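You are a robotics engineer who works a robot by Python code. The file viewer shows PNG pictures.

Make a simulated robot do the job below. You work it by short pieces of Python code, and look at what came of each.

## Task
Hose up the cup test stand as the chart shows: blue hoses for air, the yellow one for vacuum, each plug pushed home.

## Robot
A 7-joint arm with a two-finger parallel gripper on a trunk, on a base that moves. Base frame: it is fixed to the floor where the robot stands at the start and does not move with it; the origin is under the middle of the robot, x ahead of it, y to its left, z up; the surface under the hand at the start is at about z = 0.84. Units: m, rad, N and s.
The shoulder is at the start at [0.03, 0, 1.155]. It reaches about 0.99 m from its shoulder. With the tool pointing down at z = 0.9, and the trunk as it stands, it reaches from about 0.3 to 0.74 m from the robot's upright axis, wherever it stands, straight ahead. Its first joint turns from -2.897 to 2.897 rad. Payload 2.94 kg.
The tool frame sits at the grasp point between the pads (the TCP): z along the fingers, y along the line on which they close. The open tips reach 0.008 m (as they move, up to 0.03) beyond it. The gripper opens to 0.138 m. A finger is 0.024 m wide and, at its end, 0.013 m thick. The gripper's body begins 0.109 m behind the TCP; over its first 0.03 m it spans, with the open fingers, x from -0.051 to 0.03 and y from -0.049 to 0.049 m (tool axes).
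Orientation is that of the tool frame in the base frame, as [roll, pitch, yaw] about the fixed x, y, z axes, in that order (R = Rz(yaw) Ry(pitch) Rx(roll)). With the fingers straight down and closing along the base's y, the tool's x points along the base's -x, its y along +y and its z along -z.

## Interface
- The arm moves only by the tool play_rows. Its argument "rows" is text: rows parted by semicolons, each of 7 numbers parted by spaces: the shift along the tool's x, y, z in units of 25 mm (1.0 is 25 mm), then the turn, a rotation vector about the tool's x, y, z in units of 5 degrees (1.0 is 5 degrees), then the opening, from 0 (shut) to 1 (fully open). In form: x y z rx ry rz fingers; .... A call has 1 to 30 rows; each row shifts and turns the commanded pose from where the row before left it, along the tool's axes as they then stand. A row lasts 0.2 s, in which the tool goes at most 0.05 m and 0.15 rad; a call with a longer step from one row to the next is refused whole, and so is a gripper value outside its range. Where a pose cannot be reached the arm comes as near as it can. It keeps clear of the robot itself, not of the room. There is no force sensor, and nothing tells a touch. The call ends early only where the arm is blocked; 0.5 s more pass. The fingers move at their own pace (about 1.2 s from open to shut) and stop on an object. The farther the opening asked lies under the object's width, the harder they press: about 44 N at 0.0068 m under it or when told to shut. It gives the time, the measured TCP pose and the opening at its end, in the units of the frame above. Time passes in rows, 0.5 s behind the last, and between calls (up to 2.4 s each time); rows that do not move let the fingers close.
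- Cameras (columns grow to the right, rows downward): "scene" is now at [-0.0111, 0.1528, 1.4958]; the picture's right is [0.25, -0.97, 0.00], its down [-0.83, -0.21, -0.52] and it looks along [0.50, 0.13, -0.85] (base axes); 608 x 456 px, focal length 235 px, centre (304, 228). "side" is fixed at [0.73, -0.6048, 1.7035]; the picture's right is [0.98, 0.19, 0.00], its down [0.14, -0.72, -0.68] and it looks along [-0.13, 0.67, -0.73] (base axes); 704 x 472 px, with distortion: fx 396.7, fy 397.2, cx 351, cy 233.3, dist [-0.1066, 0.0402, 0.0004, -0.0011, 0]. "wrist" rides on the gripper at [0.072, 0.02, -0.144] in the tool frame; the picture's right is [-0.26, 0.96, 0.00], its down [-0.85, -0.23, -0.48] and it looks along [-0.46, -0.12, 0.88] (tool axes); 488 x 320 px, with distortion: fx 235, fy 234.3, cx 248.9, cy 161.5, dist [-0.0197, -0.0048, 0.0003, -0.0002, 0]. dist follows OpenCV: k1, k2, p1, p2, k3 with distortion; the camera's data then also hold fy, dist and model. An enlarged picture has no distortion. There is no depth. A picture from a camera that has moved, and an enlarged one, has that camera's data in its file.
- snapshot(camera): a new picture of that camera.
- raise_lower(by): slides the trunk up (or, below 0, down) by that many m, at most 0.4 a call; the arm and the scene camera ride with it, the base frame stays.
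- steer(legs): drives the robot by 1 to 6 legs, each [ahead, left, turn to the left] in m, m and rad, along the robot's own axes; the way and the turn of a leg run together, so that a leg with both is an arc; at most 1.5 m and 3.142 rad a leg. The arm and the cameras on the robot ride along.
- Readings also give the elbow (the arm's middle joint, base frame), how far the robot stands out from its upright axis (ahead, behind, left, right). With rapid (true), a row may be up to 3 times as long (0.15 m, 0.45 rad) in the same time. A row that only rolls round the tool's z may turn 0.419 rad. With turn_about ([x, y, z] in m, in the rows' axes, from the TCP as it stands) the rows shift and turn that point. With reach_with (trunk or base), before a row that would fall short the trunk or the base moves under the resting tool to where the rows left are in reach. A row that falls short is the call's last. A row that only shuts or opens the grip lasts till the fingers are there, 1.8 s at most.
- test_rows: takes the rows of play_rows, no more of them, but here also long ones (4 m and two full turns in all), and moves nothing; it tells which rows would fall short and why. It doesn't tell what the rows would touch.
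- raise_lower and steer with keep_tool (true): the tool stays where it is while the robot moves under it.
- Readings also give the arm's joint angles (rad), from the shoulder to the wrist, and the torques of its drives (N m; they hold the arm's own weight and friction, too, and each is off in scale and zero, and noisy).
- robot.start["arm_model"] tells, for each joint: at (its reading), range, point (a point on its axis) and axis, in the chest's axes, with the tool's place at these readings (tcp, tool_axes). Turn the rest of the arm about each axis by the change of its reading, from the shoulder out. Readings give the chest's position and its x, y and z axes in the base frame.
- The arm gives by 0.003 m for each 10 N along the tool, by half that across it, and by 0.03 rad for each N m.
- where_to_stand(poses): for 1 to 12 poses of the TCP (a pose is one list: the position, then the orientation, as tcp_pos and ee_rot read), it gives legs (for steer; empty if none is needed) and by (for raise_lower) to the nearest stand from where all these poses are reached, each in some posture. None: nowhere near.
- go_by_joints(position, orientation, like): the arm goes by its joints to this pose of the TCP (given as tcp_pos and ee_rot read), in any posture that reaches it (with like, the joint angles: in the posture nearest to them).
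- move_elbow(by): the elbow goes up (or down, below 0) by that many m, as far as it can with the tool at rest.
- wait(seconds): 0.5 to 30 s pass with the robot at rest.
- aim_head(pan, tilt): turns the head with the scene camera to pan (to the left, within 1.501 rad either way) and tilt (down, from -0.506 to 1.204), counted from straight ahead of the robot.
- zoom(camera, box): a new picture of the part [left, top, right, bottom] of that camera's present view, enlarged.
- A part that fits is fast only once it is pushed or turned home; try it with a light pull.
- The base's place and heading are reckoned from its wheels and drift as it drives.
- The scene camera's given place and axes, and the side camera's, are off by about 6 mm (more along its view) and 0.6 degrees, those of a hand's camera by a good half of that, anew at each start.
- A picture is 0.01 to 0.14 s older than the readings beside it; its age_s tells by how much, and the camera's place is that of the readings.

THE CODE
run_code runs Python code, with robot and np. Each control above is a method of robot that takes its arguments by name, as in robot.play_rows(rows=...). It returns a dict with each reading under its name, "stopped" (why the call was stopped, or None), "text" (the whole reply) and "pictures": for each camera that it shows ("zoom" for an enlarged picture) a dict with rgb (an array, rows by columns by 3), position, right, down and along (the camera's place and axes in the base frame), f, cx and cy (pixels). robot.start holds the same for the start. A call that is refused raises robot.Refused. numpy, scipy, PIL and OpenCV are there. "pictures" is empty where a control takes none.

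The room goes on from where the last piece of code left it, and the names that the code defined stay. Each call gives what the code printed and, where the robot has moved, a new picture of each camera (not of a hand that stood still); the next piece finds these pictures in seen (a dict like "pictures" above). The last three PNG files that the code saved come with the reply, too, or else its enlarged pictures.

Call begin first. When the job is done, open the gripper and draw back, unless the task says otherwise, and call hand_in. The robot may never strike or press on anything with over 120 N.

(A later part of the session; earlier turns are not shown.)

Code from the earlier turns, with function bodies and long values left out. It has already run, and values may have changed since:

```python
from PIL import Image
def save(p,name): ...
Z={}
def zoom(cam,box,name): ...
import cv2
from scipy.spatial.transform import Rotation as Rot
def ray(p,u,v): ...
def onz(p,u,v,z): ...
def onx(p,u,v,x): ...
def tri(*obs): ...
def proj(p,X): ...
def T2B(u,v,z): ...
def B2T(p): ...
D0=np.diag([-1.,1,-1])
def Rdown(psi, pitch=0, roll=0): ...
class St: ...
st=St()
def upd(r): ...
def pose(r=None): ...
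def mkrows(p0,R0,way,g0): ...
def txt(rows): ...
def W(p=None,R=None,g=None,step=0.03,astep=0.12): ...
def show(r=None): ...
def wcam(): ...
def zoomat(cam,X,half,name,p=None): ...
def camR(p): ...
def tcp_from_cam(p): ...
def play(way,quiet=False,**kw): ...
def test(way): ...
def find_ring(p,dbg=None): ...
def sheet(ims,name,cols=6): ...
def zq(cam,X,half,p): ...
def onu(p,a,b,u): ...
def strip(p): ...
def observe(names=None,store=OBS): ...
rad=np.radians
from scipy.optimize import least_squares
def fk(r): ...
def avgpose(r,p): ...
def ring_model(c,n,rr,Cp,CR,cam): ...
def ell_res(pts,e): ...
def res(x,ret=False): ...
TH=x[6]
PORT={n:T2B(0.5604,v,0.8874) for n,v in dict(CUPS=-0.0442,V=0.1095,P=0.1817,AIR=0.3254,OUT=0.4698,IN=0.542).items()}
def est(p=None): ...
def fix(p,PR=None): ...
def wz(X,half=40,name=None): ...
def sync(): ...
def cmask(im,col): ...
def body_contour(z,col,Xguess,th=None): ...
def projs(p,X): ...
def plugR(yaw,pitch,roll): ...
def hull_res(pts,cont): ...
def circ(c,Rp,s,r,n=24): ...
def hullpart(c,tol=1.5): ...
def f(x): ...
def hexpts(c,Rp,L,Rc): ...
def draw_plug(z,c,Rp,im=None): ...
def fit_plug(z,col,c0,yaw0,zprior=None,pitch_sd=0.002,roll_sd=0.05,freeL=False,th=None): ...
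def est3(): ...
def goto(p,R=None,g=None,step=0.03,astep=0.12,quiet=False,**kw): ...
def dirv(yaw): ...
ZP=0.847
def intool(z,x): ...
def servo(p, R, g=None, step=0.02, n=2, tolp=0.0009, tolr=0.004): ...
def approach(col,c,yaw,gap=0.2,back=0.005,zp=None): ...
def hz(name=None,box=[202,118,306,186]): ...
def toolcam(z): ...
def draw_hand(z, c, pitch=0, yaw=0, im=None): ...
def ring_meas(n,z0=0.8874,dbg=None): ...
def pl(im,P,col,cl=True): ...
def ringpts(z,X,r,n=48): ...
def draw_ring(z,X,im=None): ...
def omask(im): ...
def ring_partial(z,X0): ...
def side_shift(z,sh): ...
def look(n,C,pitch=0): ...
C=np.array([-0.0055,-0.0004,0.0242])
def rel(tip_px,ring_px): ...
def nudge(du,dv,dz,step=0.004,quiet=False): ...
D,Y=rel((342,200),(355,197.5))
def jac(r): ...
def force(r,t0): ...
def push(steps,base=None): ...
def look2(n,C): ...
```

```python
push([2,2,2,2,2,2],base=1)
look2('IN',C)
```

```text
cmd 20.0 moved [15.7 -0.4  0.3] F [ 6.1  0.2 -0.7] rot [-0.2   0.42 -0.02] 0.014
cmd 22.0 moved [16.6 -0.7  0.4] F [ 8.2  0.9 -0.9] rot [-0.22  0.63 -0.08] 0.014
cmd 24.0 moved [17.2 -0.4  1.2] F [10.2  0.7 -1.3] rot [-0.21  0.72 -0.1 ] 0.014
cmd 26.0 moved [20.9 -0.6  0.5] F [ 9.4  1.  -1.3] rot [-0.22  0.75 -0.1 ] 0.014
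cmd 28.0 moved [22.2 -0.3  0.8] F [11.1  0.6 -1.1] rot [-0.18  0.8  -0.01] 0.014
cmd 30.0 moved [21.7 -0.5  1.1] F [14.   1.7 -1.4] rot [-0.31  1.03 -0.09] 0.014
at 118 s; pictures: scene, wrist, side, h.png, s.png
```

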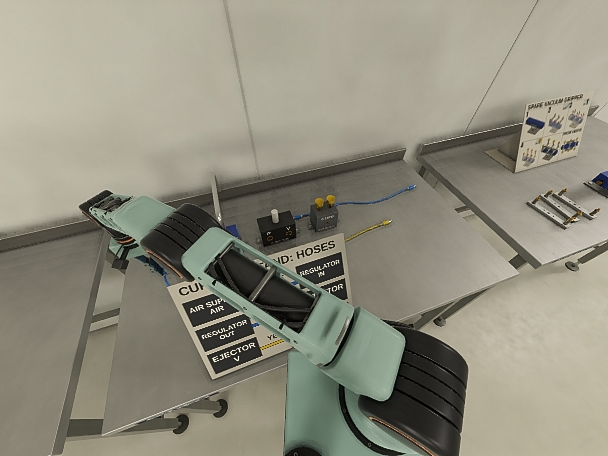

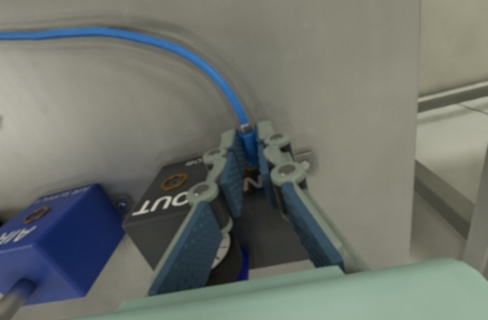

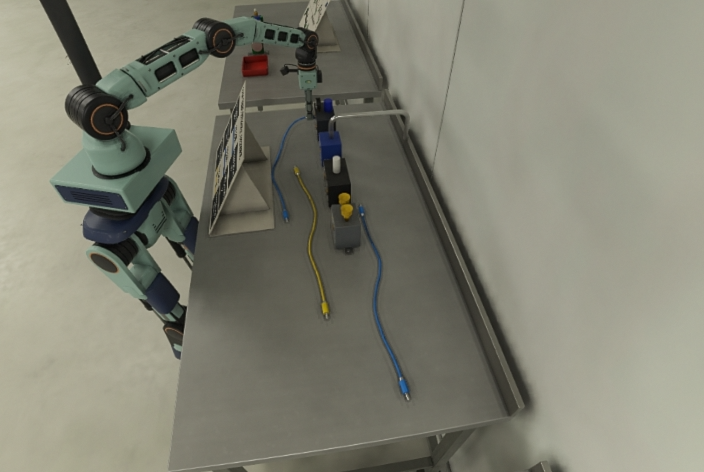

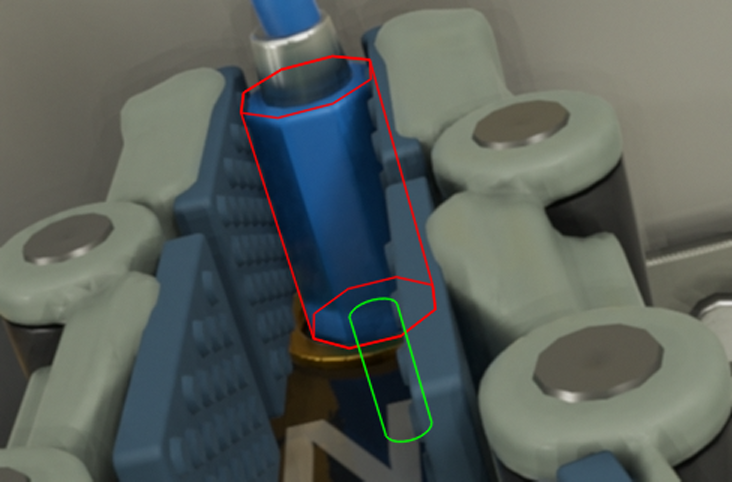

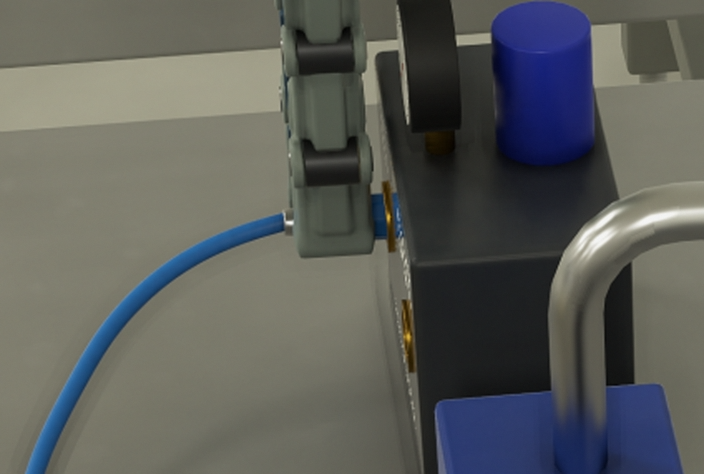

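```python
push([2,2],base=1)
push([-6,-6,-2,-2,-1],base=1)
look2('IN',C)
```

```text
cmd 32.0 moved [21.7 -0.6  0.9] F [17.   1.7 -2.6] rot [-0.34  1.13 -0.1 ] 0.014
cmd 34.0 moved [22.4  0.   1.4] F [19.5  2.9 -2.3] rot [-0.38  1.3   0.01] 0.014
cmd 28.0 moved [21.9 -0.3  0.8] F [10.8  1.1 -1. ] rot [-0.21  0.87 -0.08] 0.014
cmd 22.0 moved [21.6 -0.5  0.8] F [ 2.1 -1.1  0.1] rot [-0.01  0.18  0.01] 0.014
cmd 20.0 moved [21.6 -0.8  0.6] F [-1.8 -0.1  0.7] rot [-0.02  0.09  0.01] 0.014
cmd 18.0 moved [21.5 -0.9  0.2] F [-6.  -0.5  0.7] rot [ 0.09 -0.33 -0.01] 0.014
cmd 17.0 moved [20.9 -0.8 -0.1] F [-6.1 -0.6  1.1] rot [ 0.05 -0.33 -0.02] 0.014
at 122 s; pictures: scene, wrist, side, h.png, s.png
```

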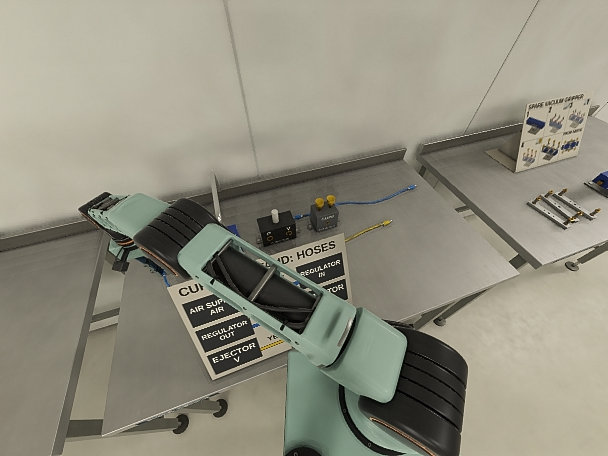

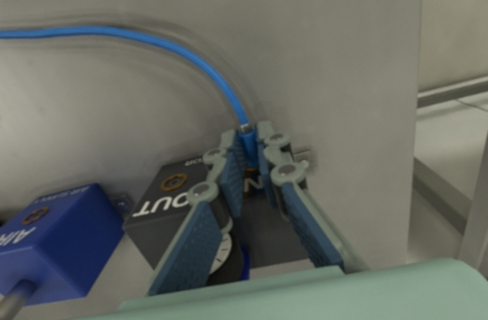

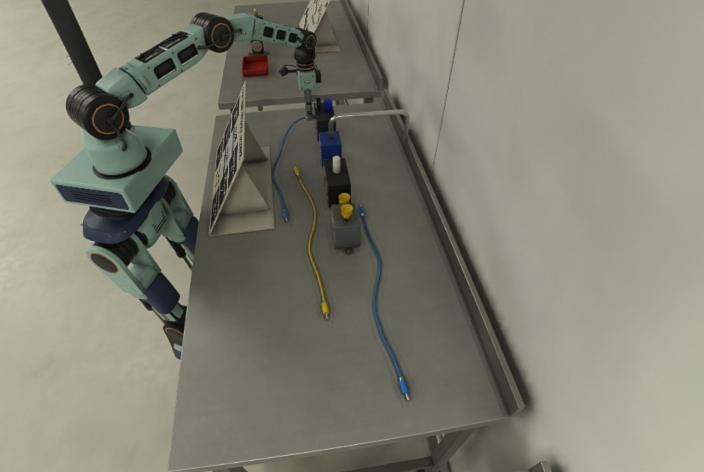

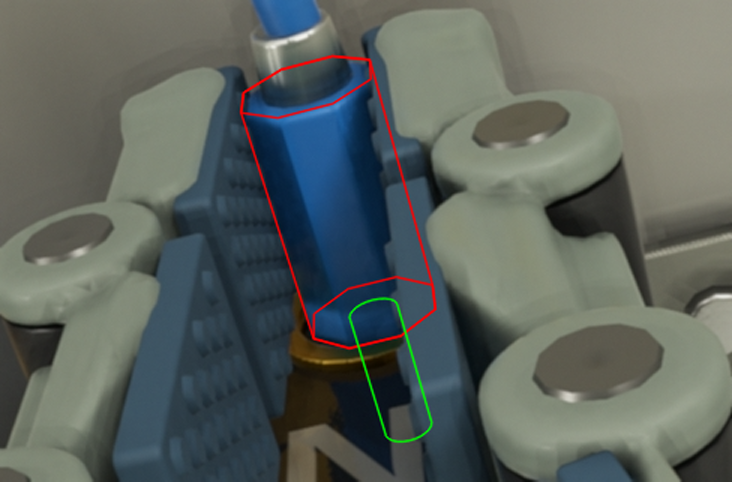

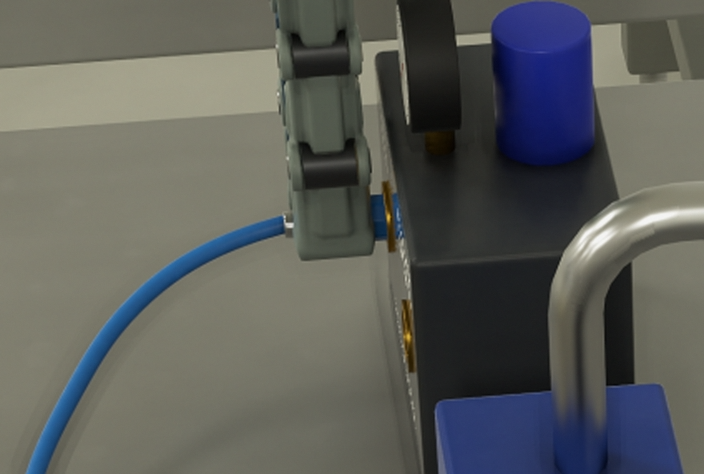

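```python
push([7,7,-9],base=1)
goto(None,None,0.22,quiet=True)
nudge(-0.006,0,0.0,quiet=True)
play([W(st.cp+T2B(-0.01,0,0.04),step=0.01),W(T2B(0.49,0.50,1.0),step=0.02)])
sp=robot.snapshot(camera='side')['pictures']['side']
s=zq('side',T2B(0.58,0.327,0.96),60,sp); save(s,'s.png'); Z['s']=s
print(proj(s,PORT['AIR']),proj(s,PORT['OUT']),proj(s,PORT['IN']))
wz(PORT['IN']-0.01*dirv(TH),50,'y1')
```

```text
cmd 24.0 moved [21.5 -1.   0.6] F [ 2.4 -0.6 -1. ] rot [-0.07  0.3   0.07] 0.014
cmd 31.0 moved [22.1 -0.   1.1] F [14.8  1.1 -2.4] rot [-0.19  1.01  0.11] 0.014
cmd 22.0 moved [21.7 -0.4  0.5] F [ 1.6 -2.1 -0. ] rot [0.13 0.28 0.12] 0.014
t=128.3 T [0.4874 0.498  1.001 ] psiT 0.14 pitch -0.17 roll 0.26 w 0.0307 q [-1.072, 0.881, -0.031, 1.243, 0.035, 1.018, 0.695] elb [0.2466 0.2945 1.428 ] stop None
[328.5189 349.2405] [306.229  217.6187] [296.1515 158.1114]
at 128 s; pictures: scene, wrist, side, s.png, y1.png
```

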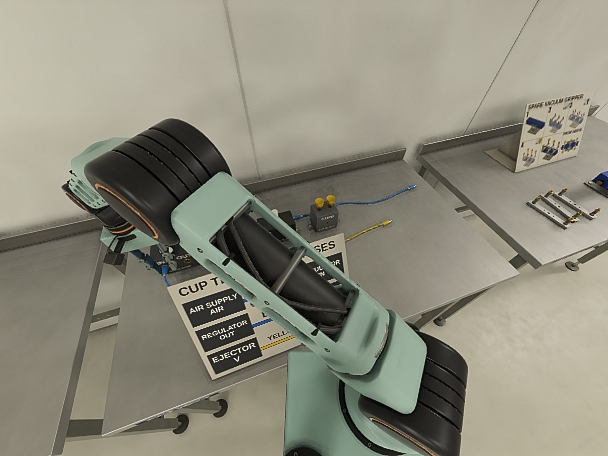

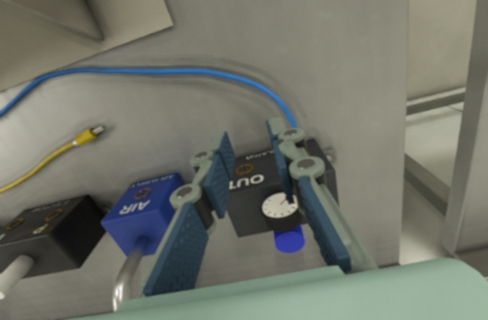

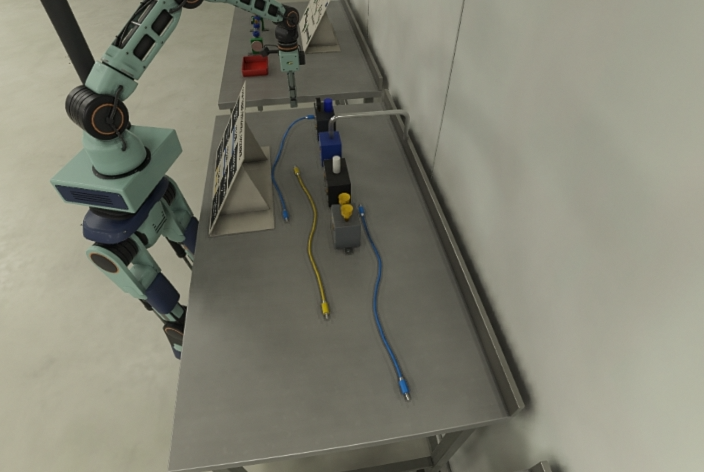

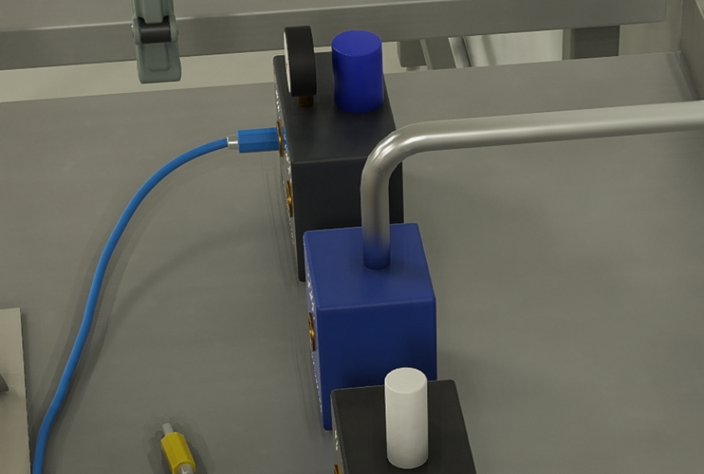

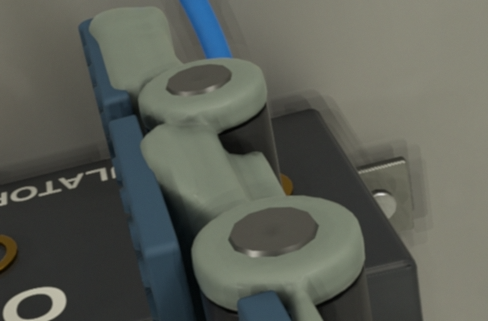

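```python
def onv(p,a,b,v):
    o,d=ray(p,a,b); n=T2B(0,1,0); return o+d*(v-o@n)/(d@n)
ss=side_shift(Z['s'],(-17.5,-18.2))
for uv in [(377,263),(362,200),(375,150),(385,160),(410,137),(450,132),(600,122)]: print(uv,B2T(onv(ss,*uv,0.327)))
print('white top',B2T(onv(ss,406,380,0.147)),'gauge ctr',B2T(onv(ss,298,62,0.508)))
g1=Z['g1']
tail=onz(sp,286,215,0.847); print('tail',B2T(tail))
play([W(T2B(0.48,0.3,1.02),Rdown(TH-rad(40)),step=0.03),W(T2B(0.44,0.10,0.98),Rdown(TH-rad(85)),0.3),W(T2B(0.44,0.08,0.94))])
z=wz(tail,70,'y1')
```

```text
(377, 263) [0.6031 0.327  0.9295]
(362, 200) [0.5957 0.327  0.973 ]
(375, 150) [0.6043 0.327  1.0048]
(385, 160) [0.6098 0.327  0.9979]
(410, 137) [0.6244 0.327  1.0113]
(450, 132) [0.6473 0.327  1.0124]
(600, 122) [0.7338 0.327  1.0112]
white top [0.5982 0.147  0.9787] gauge ctr [0.5754 0.508  0.9609]
tail [0.4205 0.0768 0.847 ]
t=131.9 T [0.4405 0.0802 0.9426] psiT -84.90 pitch -0.06 roll -0.26 w 0.0417 q [-0.607, 0.604, -0.356, 2.087, 0.412, 0.52, 1.091] elb [0.252  0.1437 1.4999] stop None
at 132 s; pictures: scene, wrist, side, y1.png
```

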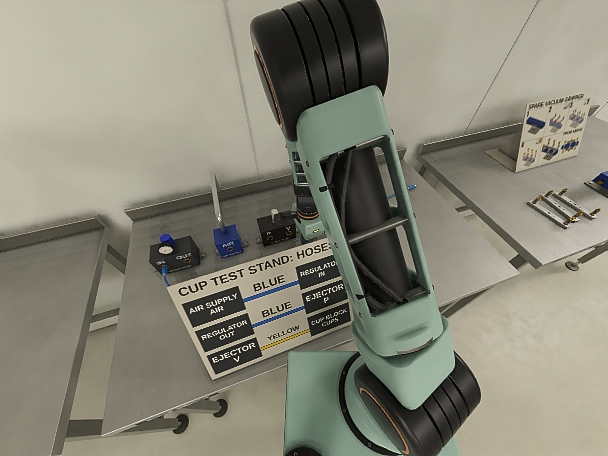

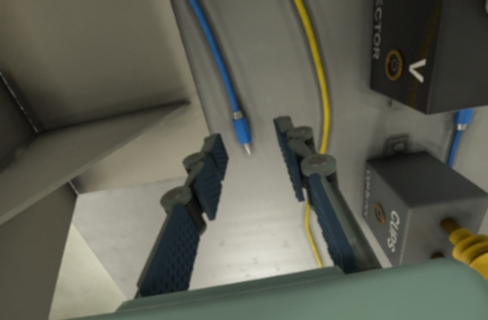

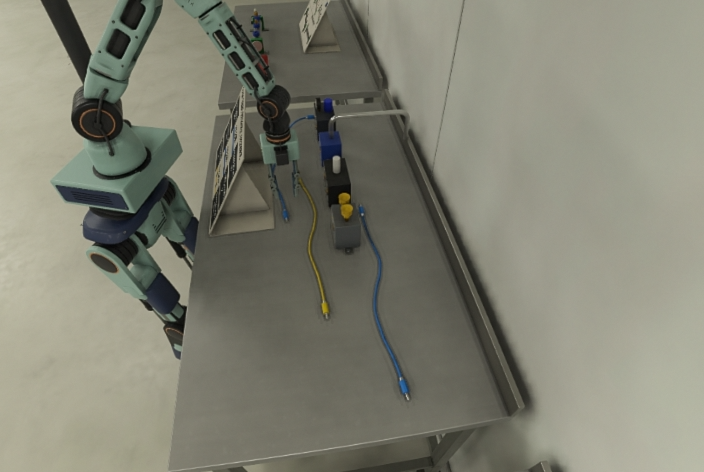

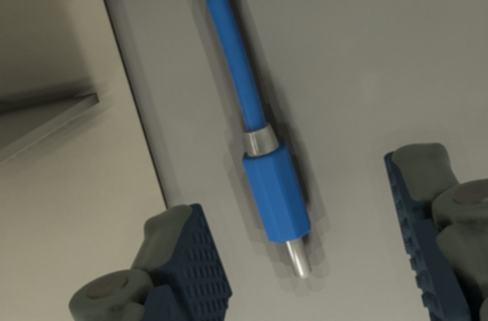

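```python
c0=onz(z,277,193,ZP); xx=fit_plug(z,'b',c0,TH-rad(80),zprior=(ZP,1e-5),roll_sd=0.3)
xx=approach('b',xx[:3],xx[3]); zoom('side',[220,60,380,240],'y2')
```

```text
plug [0.4282 0.0652 0.847 ] yawT -84.6 pitch 0.0 roll -6.3 L 0.0280 rms 0.85
plug [0.4289 0.0642 0.847 ] yawT -84.4 pitch -0.1 roll -3.2 L 0.0280 rms 0.97
plug [0.4289 0.0648 0.847 ] yawT -84.2 pitch -0.2 roll -4.6 L 0.0280 rms 0.97
in tool (array([-0.0047, -0.0017,  0.0226]), array([-1.    ,  0.0007,  0.0065])) tcp z 0.8696144080969547 [2.25, -12.38, -1.41, -2.89, -0.02, -0.02, 0.03]
at 136 s; pictures: scene, wrist, side, pre.png, d.png, y2.png
```

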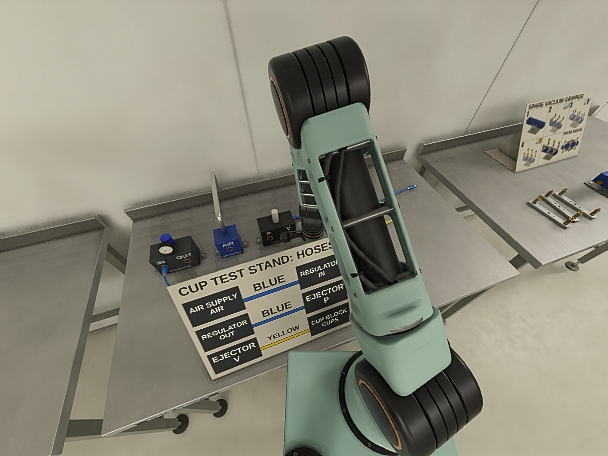

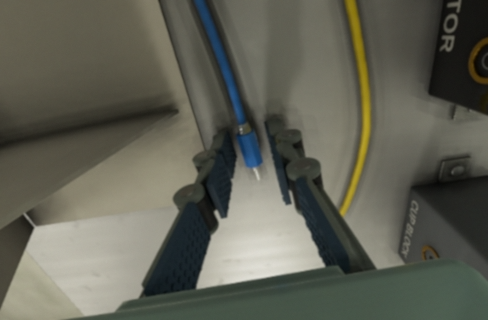

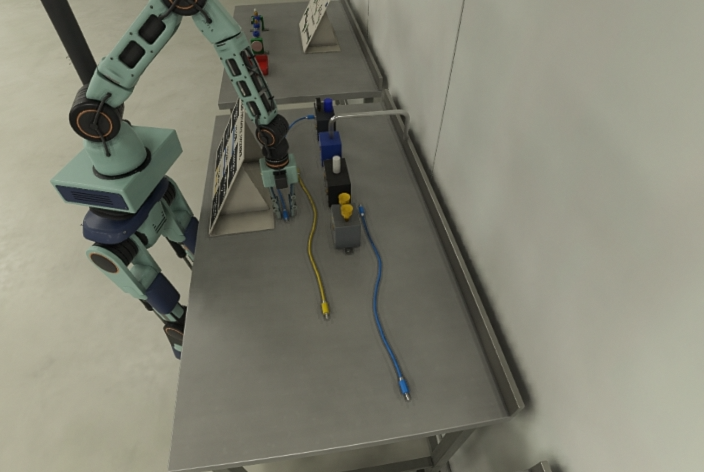

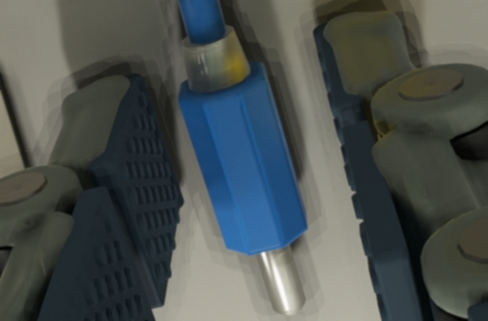

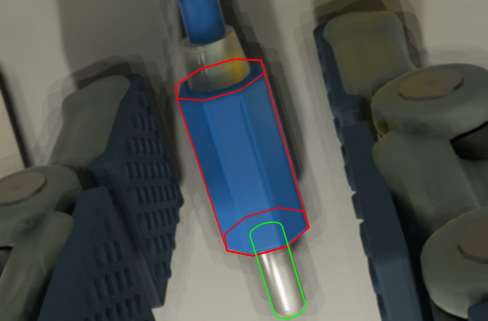

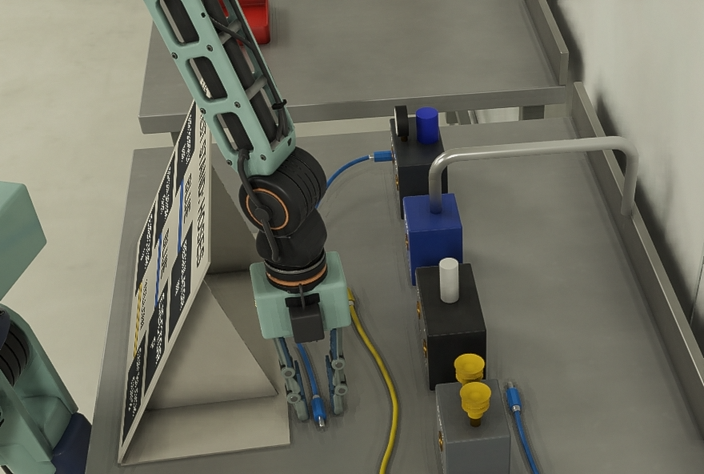

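```python
goto(st.cp+st.cR@[0,-0.001,-0.001],quiet=True,step=0.003)
h0=hz(); goto(None,None,0.0); h1=hz()
play([W(st.cp+[0,0,0.04],step=0.012),W(T2B(0.47,0.14,0.95),Rdown(TH-rad(65)),step=0.012,astep=0.08),W(T2B(0.49,0.24,0.95),Rdown(TH-rad(40)),step=0.012,astep=0.08)])
h2=hz(); C=np.array([-0.005,-0.0004,0.0238])
sheet([draw_hand(h0,C),draw_hand(h1,C),draw_hand(h2,C)],'d.png',3); zoom('side',[220,60,380,240],'y2')
```

```text
t=137.4 T [0.429  0.0675 0.871 ] psiT -84.33 pitch -0.23 roll 0.38 w 0.0138 q [-0.464, 0.75, -0.216, 2.107, 0.497, 0.326, 0.965] elb [0.2931 0.1201 1.465 ] stop None
t=142.0 T [0.4914 0.2388 0.9498] psiT -40.10 pitch -0.06 roll 0.15 w 0.0138 q [-0.803, 0.693, -0.208, 1.822, 0.225, 0.649, 0.826] elb [0.2552 0.1979 1.4818] stop None
at 142 s; pictures: scene, wrist, side, d.png, y2.png
```

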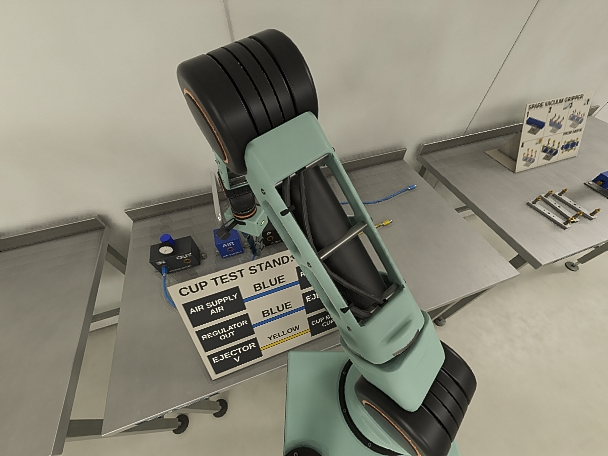

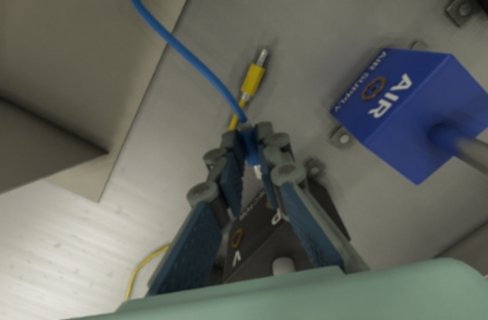

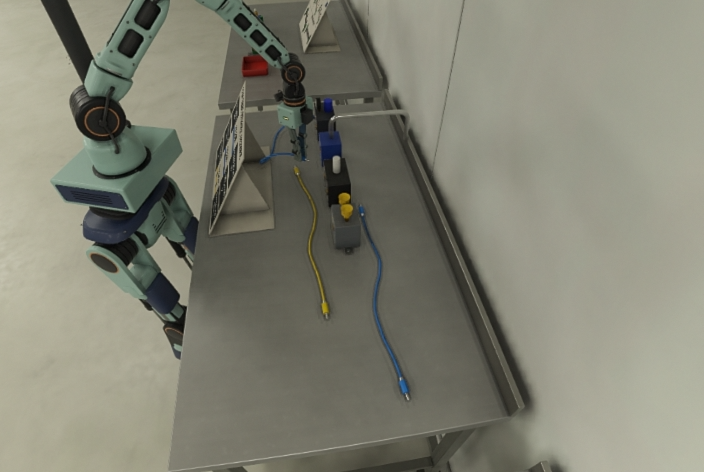

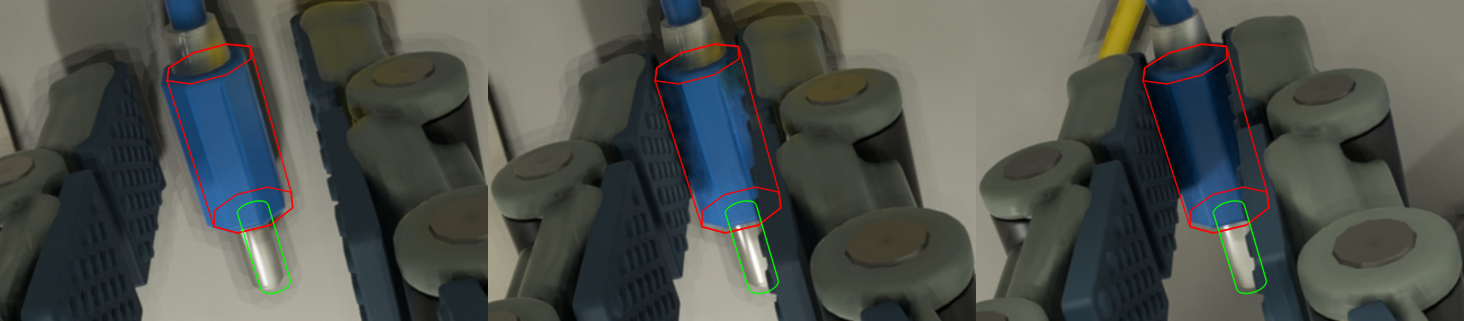

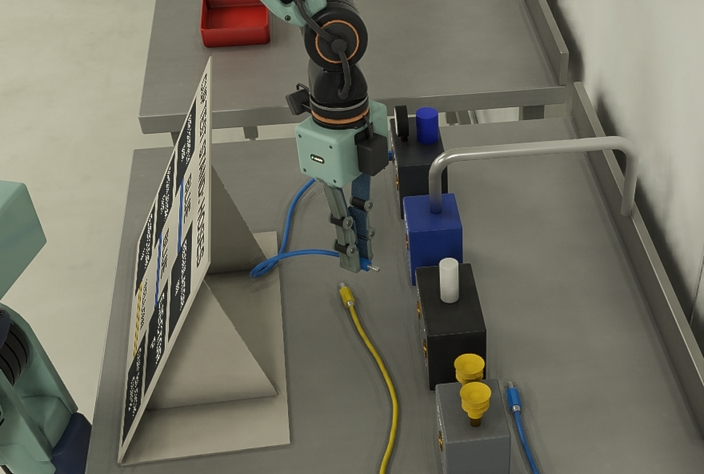

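```python
C=np.array([-0.0046,-0.0005,0.0238])
play([W(T2B(0.505,0.33,0.935),Rdown(TH-rad(15)),step=0.010,astep=0.06)])
def stage(n,C,gap=0.014):
    servo(PORT[n]-gap*dirv(TH)-Rdown(TH)@(C+[-0.030,0,0]),Rdown(TH),step=0.008); show(); look(n,C)
stage('AIR',C); zoom('side',[220,60,380,240],'y2')
```

```text
t=144.5 T [0.506  0.3286 0.9358] psiT -15.10 pitch 0.06 roll 0.15 w 0.0138 q [-0.867, 0.806, -0.101, 1.63, 0.112, 0.709, 0.639] elb [0.2698 0.2307 1.4486] stop None
t=147.1 T [0.5131 0.3275 0.9107] psiT 0.08 pitch -0.11 roll -0.15 w 0.0138 q [-0.813, 0.866, -0.037, 1.597, 0.038, 0.682, 0.422] elb [0.2881 0.2278 1.434 ] stop None
wrist: ring on plane [0.5617 0.3259 0.8846] off [ 0.     -1.5217 -0.5793] 2226
tip [0.5473 0.3273 0.8859] port-tip [14.3505  0.1397 -0.7414]
side pred ring [393.181  234.8809] tip [345.3103 237.3253] f 4581.4
at 147 s; pictures: scene, wrist, side, h.png, s.png, y2.png
```

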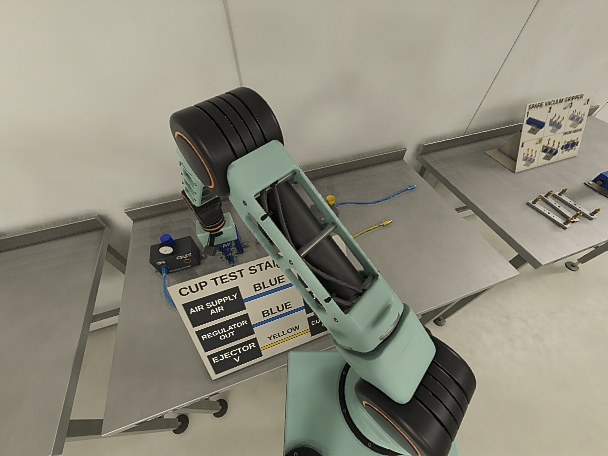

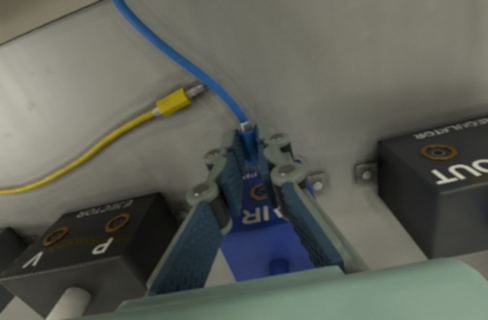

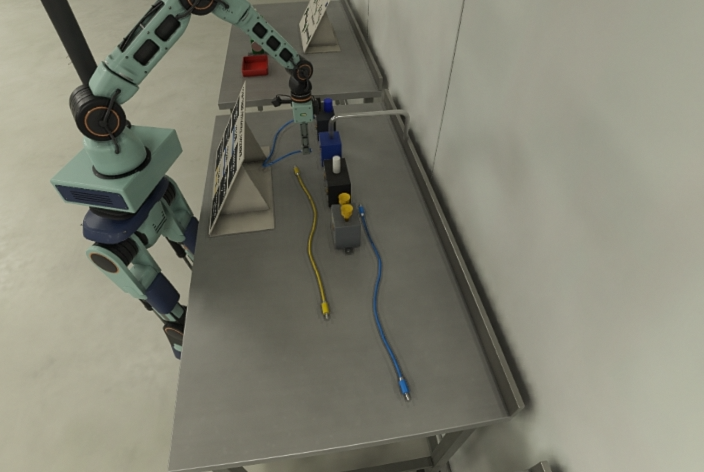

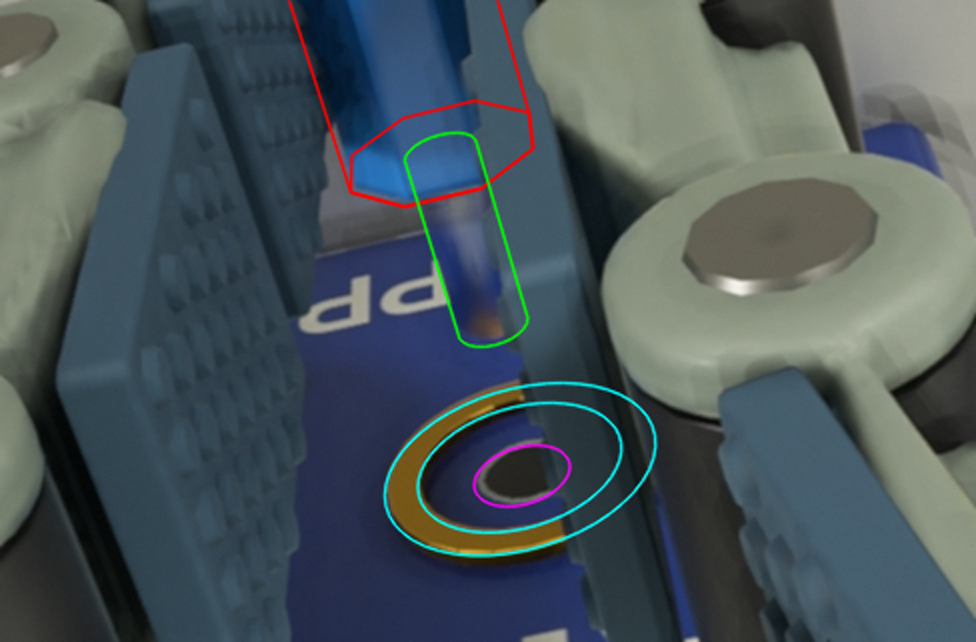

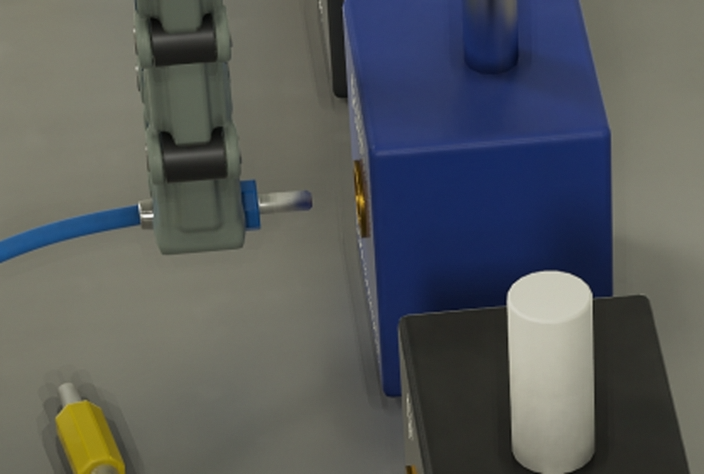

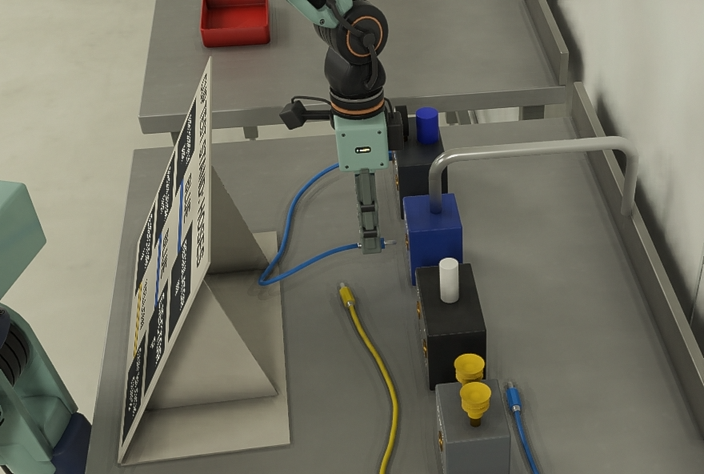

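```python
lk=st.look
D,Y=rel((312,200),(359,198.5))
zoom('side',[235,105,335,190],'y2'); zoom('scene',[130,230,270,335],'y3')
```

```text
port [0.5609 0.326  0.8858] port-tip mm [13.5273 -1.2327 -0.1419] res [-0.7579  0.3427]
at 147 s; pictures: y2.png, y3.png
```

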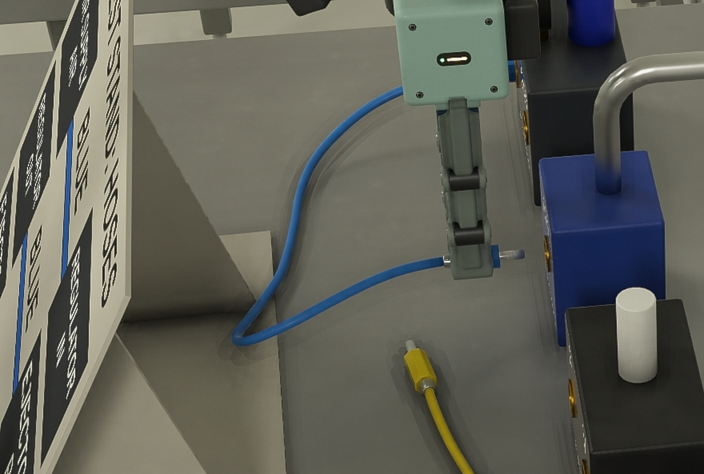

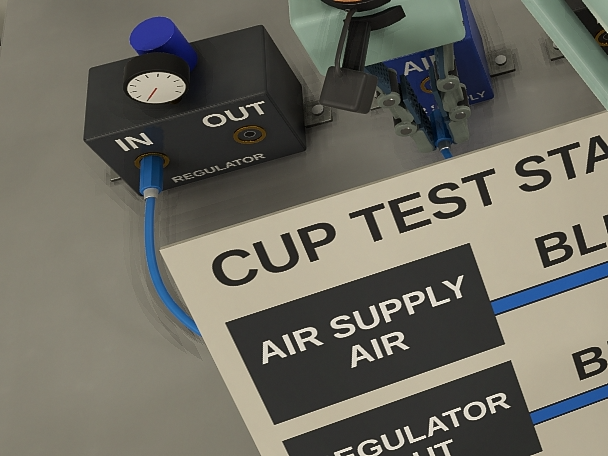

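```python
play([W(T2B(0.515,0.335,1.0),step=0.012),W(T2B(0.525,0.39,1.08),step=0.012),W(T2B(0.525,0.47,1.10),Rdown(TH-rad(15)),step=0.012)])
zoom('side',[235,75,365,190],'y2')
```

```text
t=152.5 T [0.5235 0.4701 1.1016] psiT -15.16 pitch -0.00 roll 0.21 w 0.0138 q [-1.025, 0.801, -0.077, 1.094, 0.058, 1.246, 0.878] elb [0.2433 0.2714 1.4516] stop None
at 153 s; pictures: scene, wrist, side, y2.png
```

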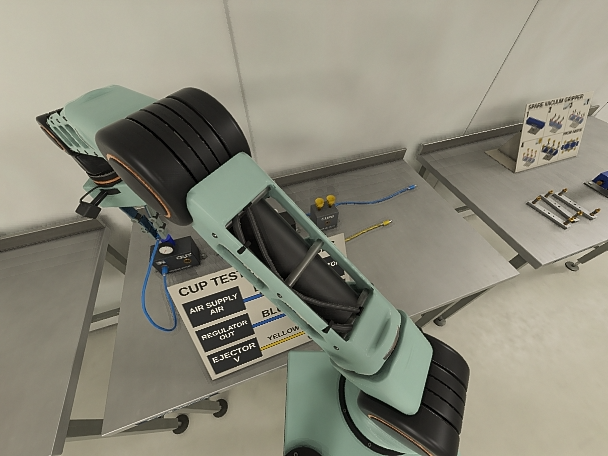

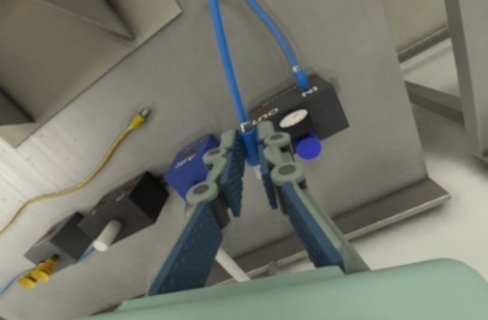

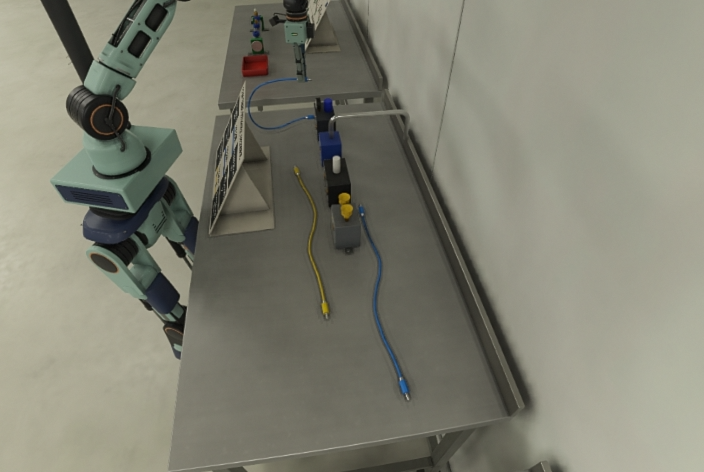

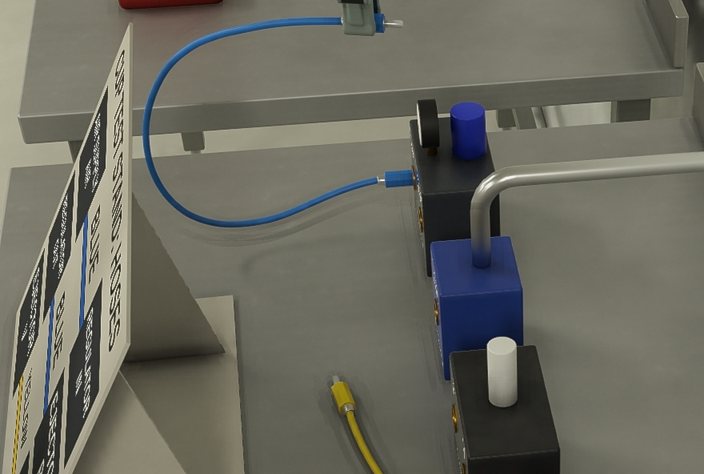

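```python
play([W(T2B(0.512,0.44,1.0),Rdown(TH-rad(20)),step=0.012),W(T2B(0.512,0.38,0.935),Rdown(TH-rad(15)),step=0.01)])
PORT['AIR']=T2B(0.5613,0.326,0.8853); PORT['IN']=T2B(0.5618,0.5419,0.885)
stage('AIR',C,0.010); zoom('side',[235,75,365,190],'y2')
```

```text
t=157.3 T [0.513  0.3792 0.937 ] psiT -15.33 pitch -0.06 roll 0.21 w 0.0138 q [-0.909, 0.862, -0.058, 1.503, 0.065, 0.777, 0.756] elb [0.2763 0.2513 1.4342] stop None
t=160.3 T [0.5159 0.3255 0.9104] psiT 0.14 pitch 0.17 roll 0.09 w 0.0138 q [-0.773, 0.866, 0.01, 1.593, -0.01, 0.677, 0.45] elb [0.2943 0.2169 1.4318] stop None
wrist: ring on plane [0.5613 0.3262 0.8856] off [0.     0.1827 0.302 ] 2083
tip [0.5511 0.3259 0.8866] port-tip [10.1506  0.0784 -1.3269]
side pred ring [393.2996 234.4797] tip [359.2654 233.9502] f 4581.4
at 160 s; pictures: scene, wrist, side, h.png, s.png, y2.png
```

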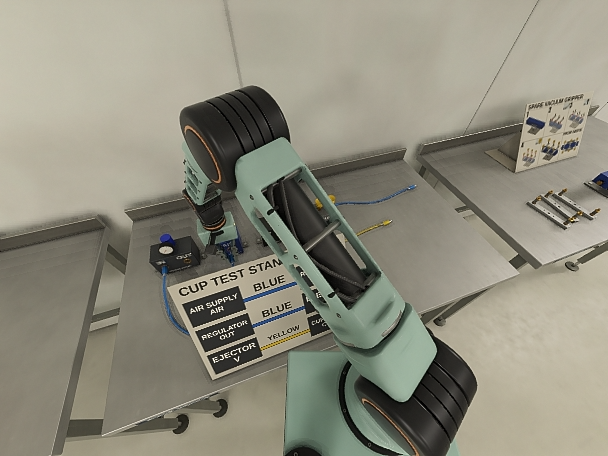

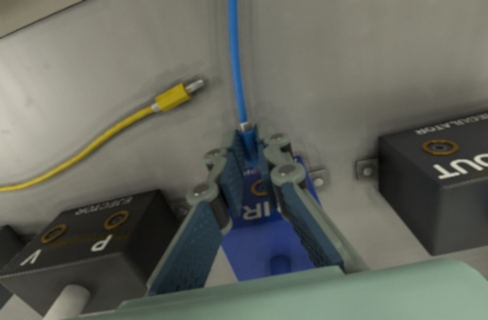

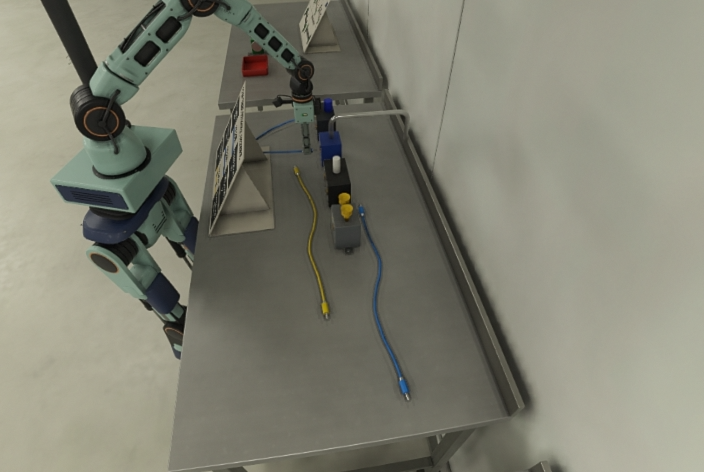

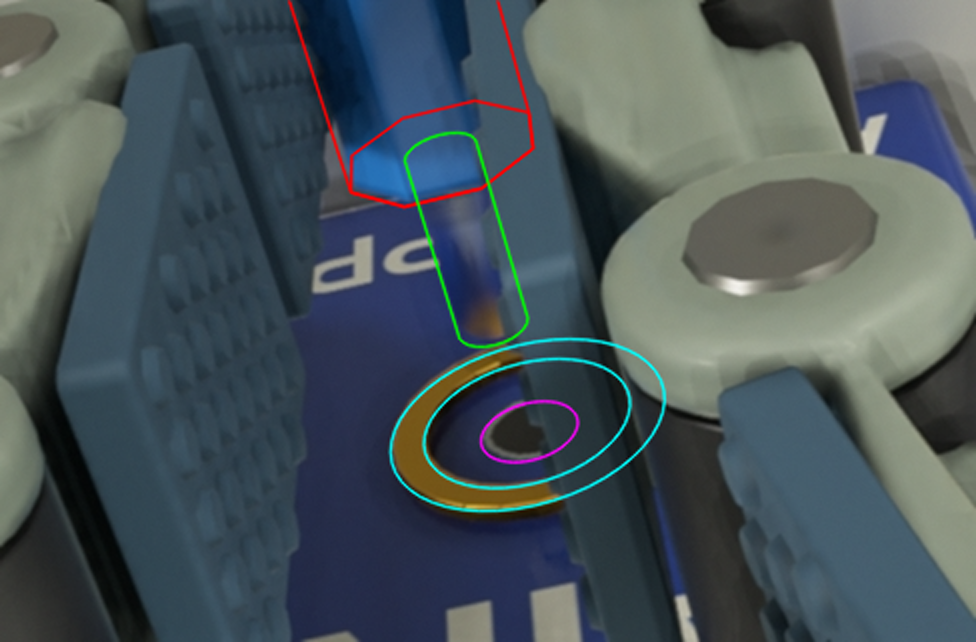

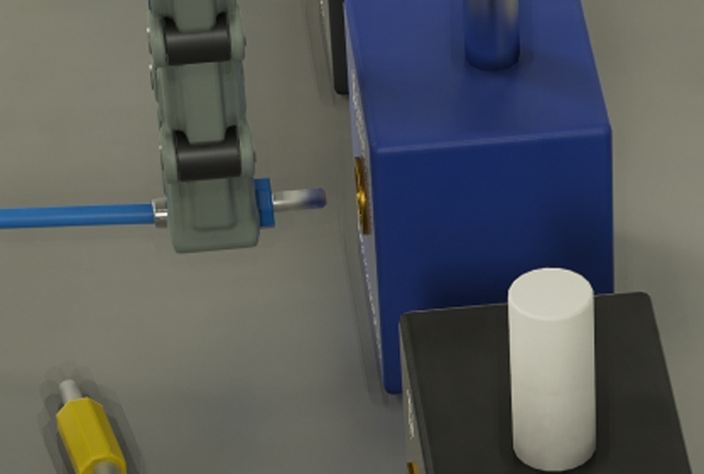

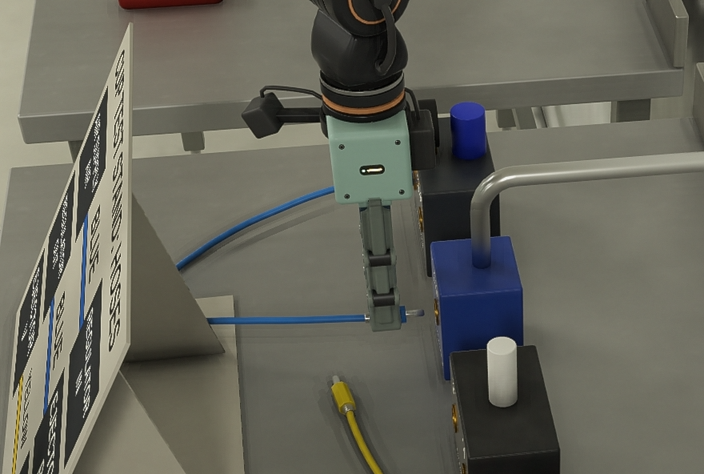

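```python
D,Y=rel((326,197.5),(360,196))
nudge(D[0]-0.005,D[1],D[2],quiet=True)
def push(steps,base=None,lim=19):
    if base is None: st.base=(est3()[0],st.cp.copy(),np.array(st.r['joint torques']))
    P0,c0,t0=st.base
    for d in steps:
        nudge(d*1e-3,0,0,step=0.003,quiet=True); P,R=est3()
        F=force(st.r,t0); st.mv=B2T(P-P0)[0]*1e3; st.cmd=B2T(st.cp-c0)[0]*1e3
        print('cmd %.1f'%st.cmd,'moved',np.round(B2T(P-P0)*1e3,1),'F',np.round(F,1),'rot',np.round(np.degrees(B2T(Rot.from_matrix(R@st.cR.T).as_rotvec())),2),st.r['gripper_width'])
        if d>0 and (np.linalg.norm(F)>lim or (st.mv<12 and np.linalg.norm(F)>9)): print('force limit'); break
push([3,3,3,3,3,3,3,3,2,2,2,2,2,2])
look2('AIR',C)
```

```text
port [0.5611 0.3262 0.8858] port-tip mm [ 9.9838  0.2882 -0.7803] res [-0.3433  0.153 ]
cmd 3.0 moved [ 2.3 -0.6 -0.3] F [0.1 0.1 0.5] rot [ 0.12 -0.09  0.09] 0.0138
cmd 6.0 moved [5.3 0.3 1.2] F [-0.4 -0.4  0.9] rot [ 0.17 -0.11  0.1 ] 0.0138
cmd 9.0 moved [8.6 0.3 0.2] F [ 0.4 -0.8  2.5] rot [ 0.16 -0.06  0.09] 0.0138
cmd 12.0 moved [ 9.7 -0.2  1. ] F [ 1.7 -1.2  2.3] rot [0.19 0.04 0.11] 0.0138
cmd 15.0 moved [14.   0.2  0.4] F [ 2.8 -1.1  0.8] rot [0.19 0.03 0.13] 0.0138
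cmd 18.0 moved [14.4 -0.5  0.8] F [ 3.9 -2.   0.4] rot [0.29 0.21 0.26] 0.0138
cmd 21.0 moved [15.4 -0.9  0.8] F [ 6.7 -1.5 -0. ] rot [0.19 0.47 0.29] 0.0138
cmd 24.0 moved [17.6 -0.4  1.3] F [10.  -1.9 -0.6] rot [0.19 0.59 0.28] 0.0138
cmd 26.0 moved [17.5 -0.9  1.4] F [10.7 -2.  -0. ] rot [0.13 0.69 0.33] 0.0138
cmd 28.0 moved [21.9 -0.1  1.6] F [ 9.2 -1.8  0. ] rot [0.2  0.71 0.22] 0.0138
cmd 30.0 moved [22.1 -0.4  1.2] F [12.9 -0.9 -1.2] rot [0.08 0.82 0.17] 0.0138
cmd 32.0 moved [22.3 -0.3  1.3] F [14.7 -1.2 -1.7] rot [0.07 0.86 0.16] 0.0138
cmd 34.0 moved [22.5  0.1  1.6] F [18.4 -0.8 -3.8] rot [0.02 1.02 0.2 ] 0.0138
cmd 36.0 moved [22.3  1.   1.3] F [21.  -0.4 -2.4] rot [-0.07  1.29  0.21] 0.0138
force limit
at 168 s; pictures: scene, wrist, side, h.png, s.png
```

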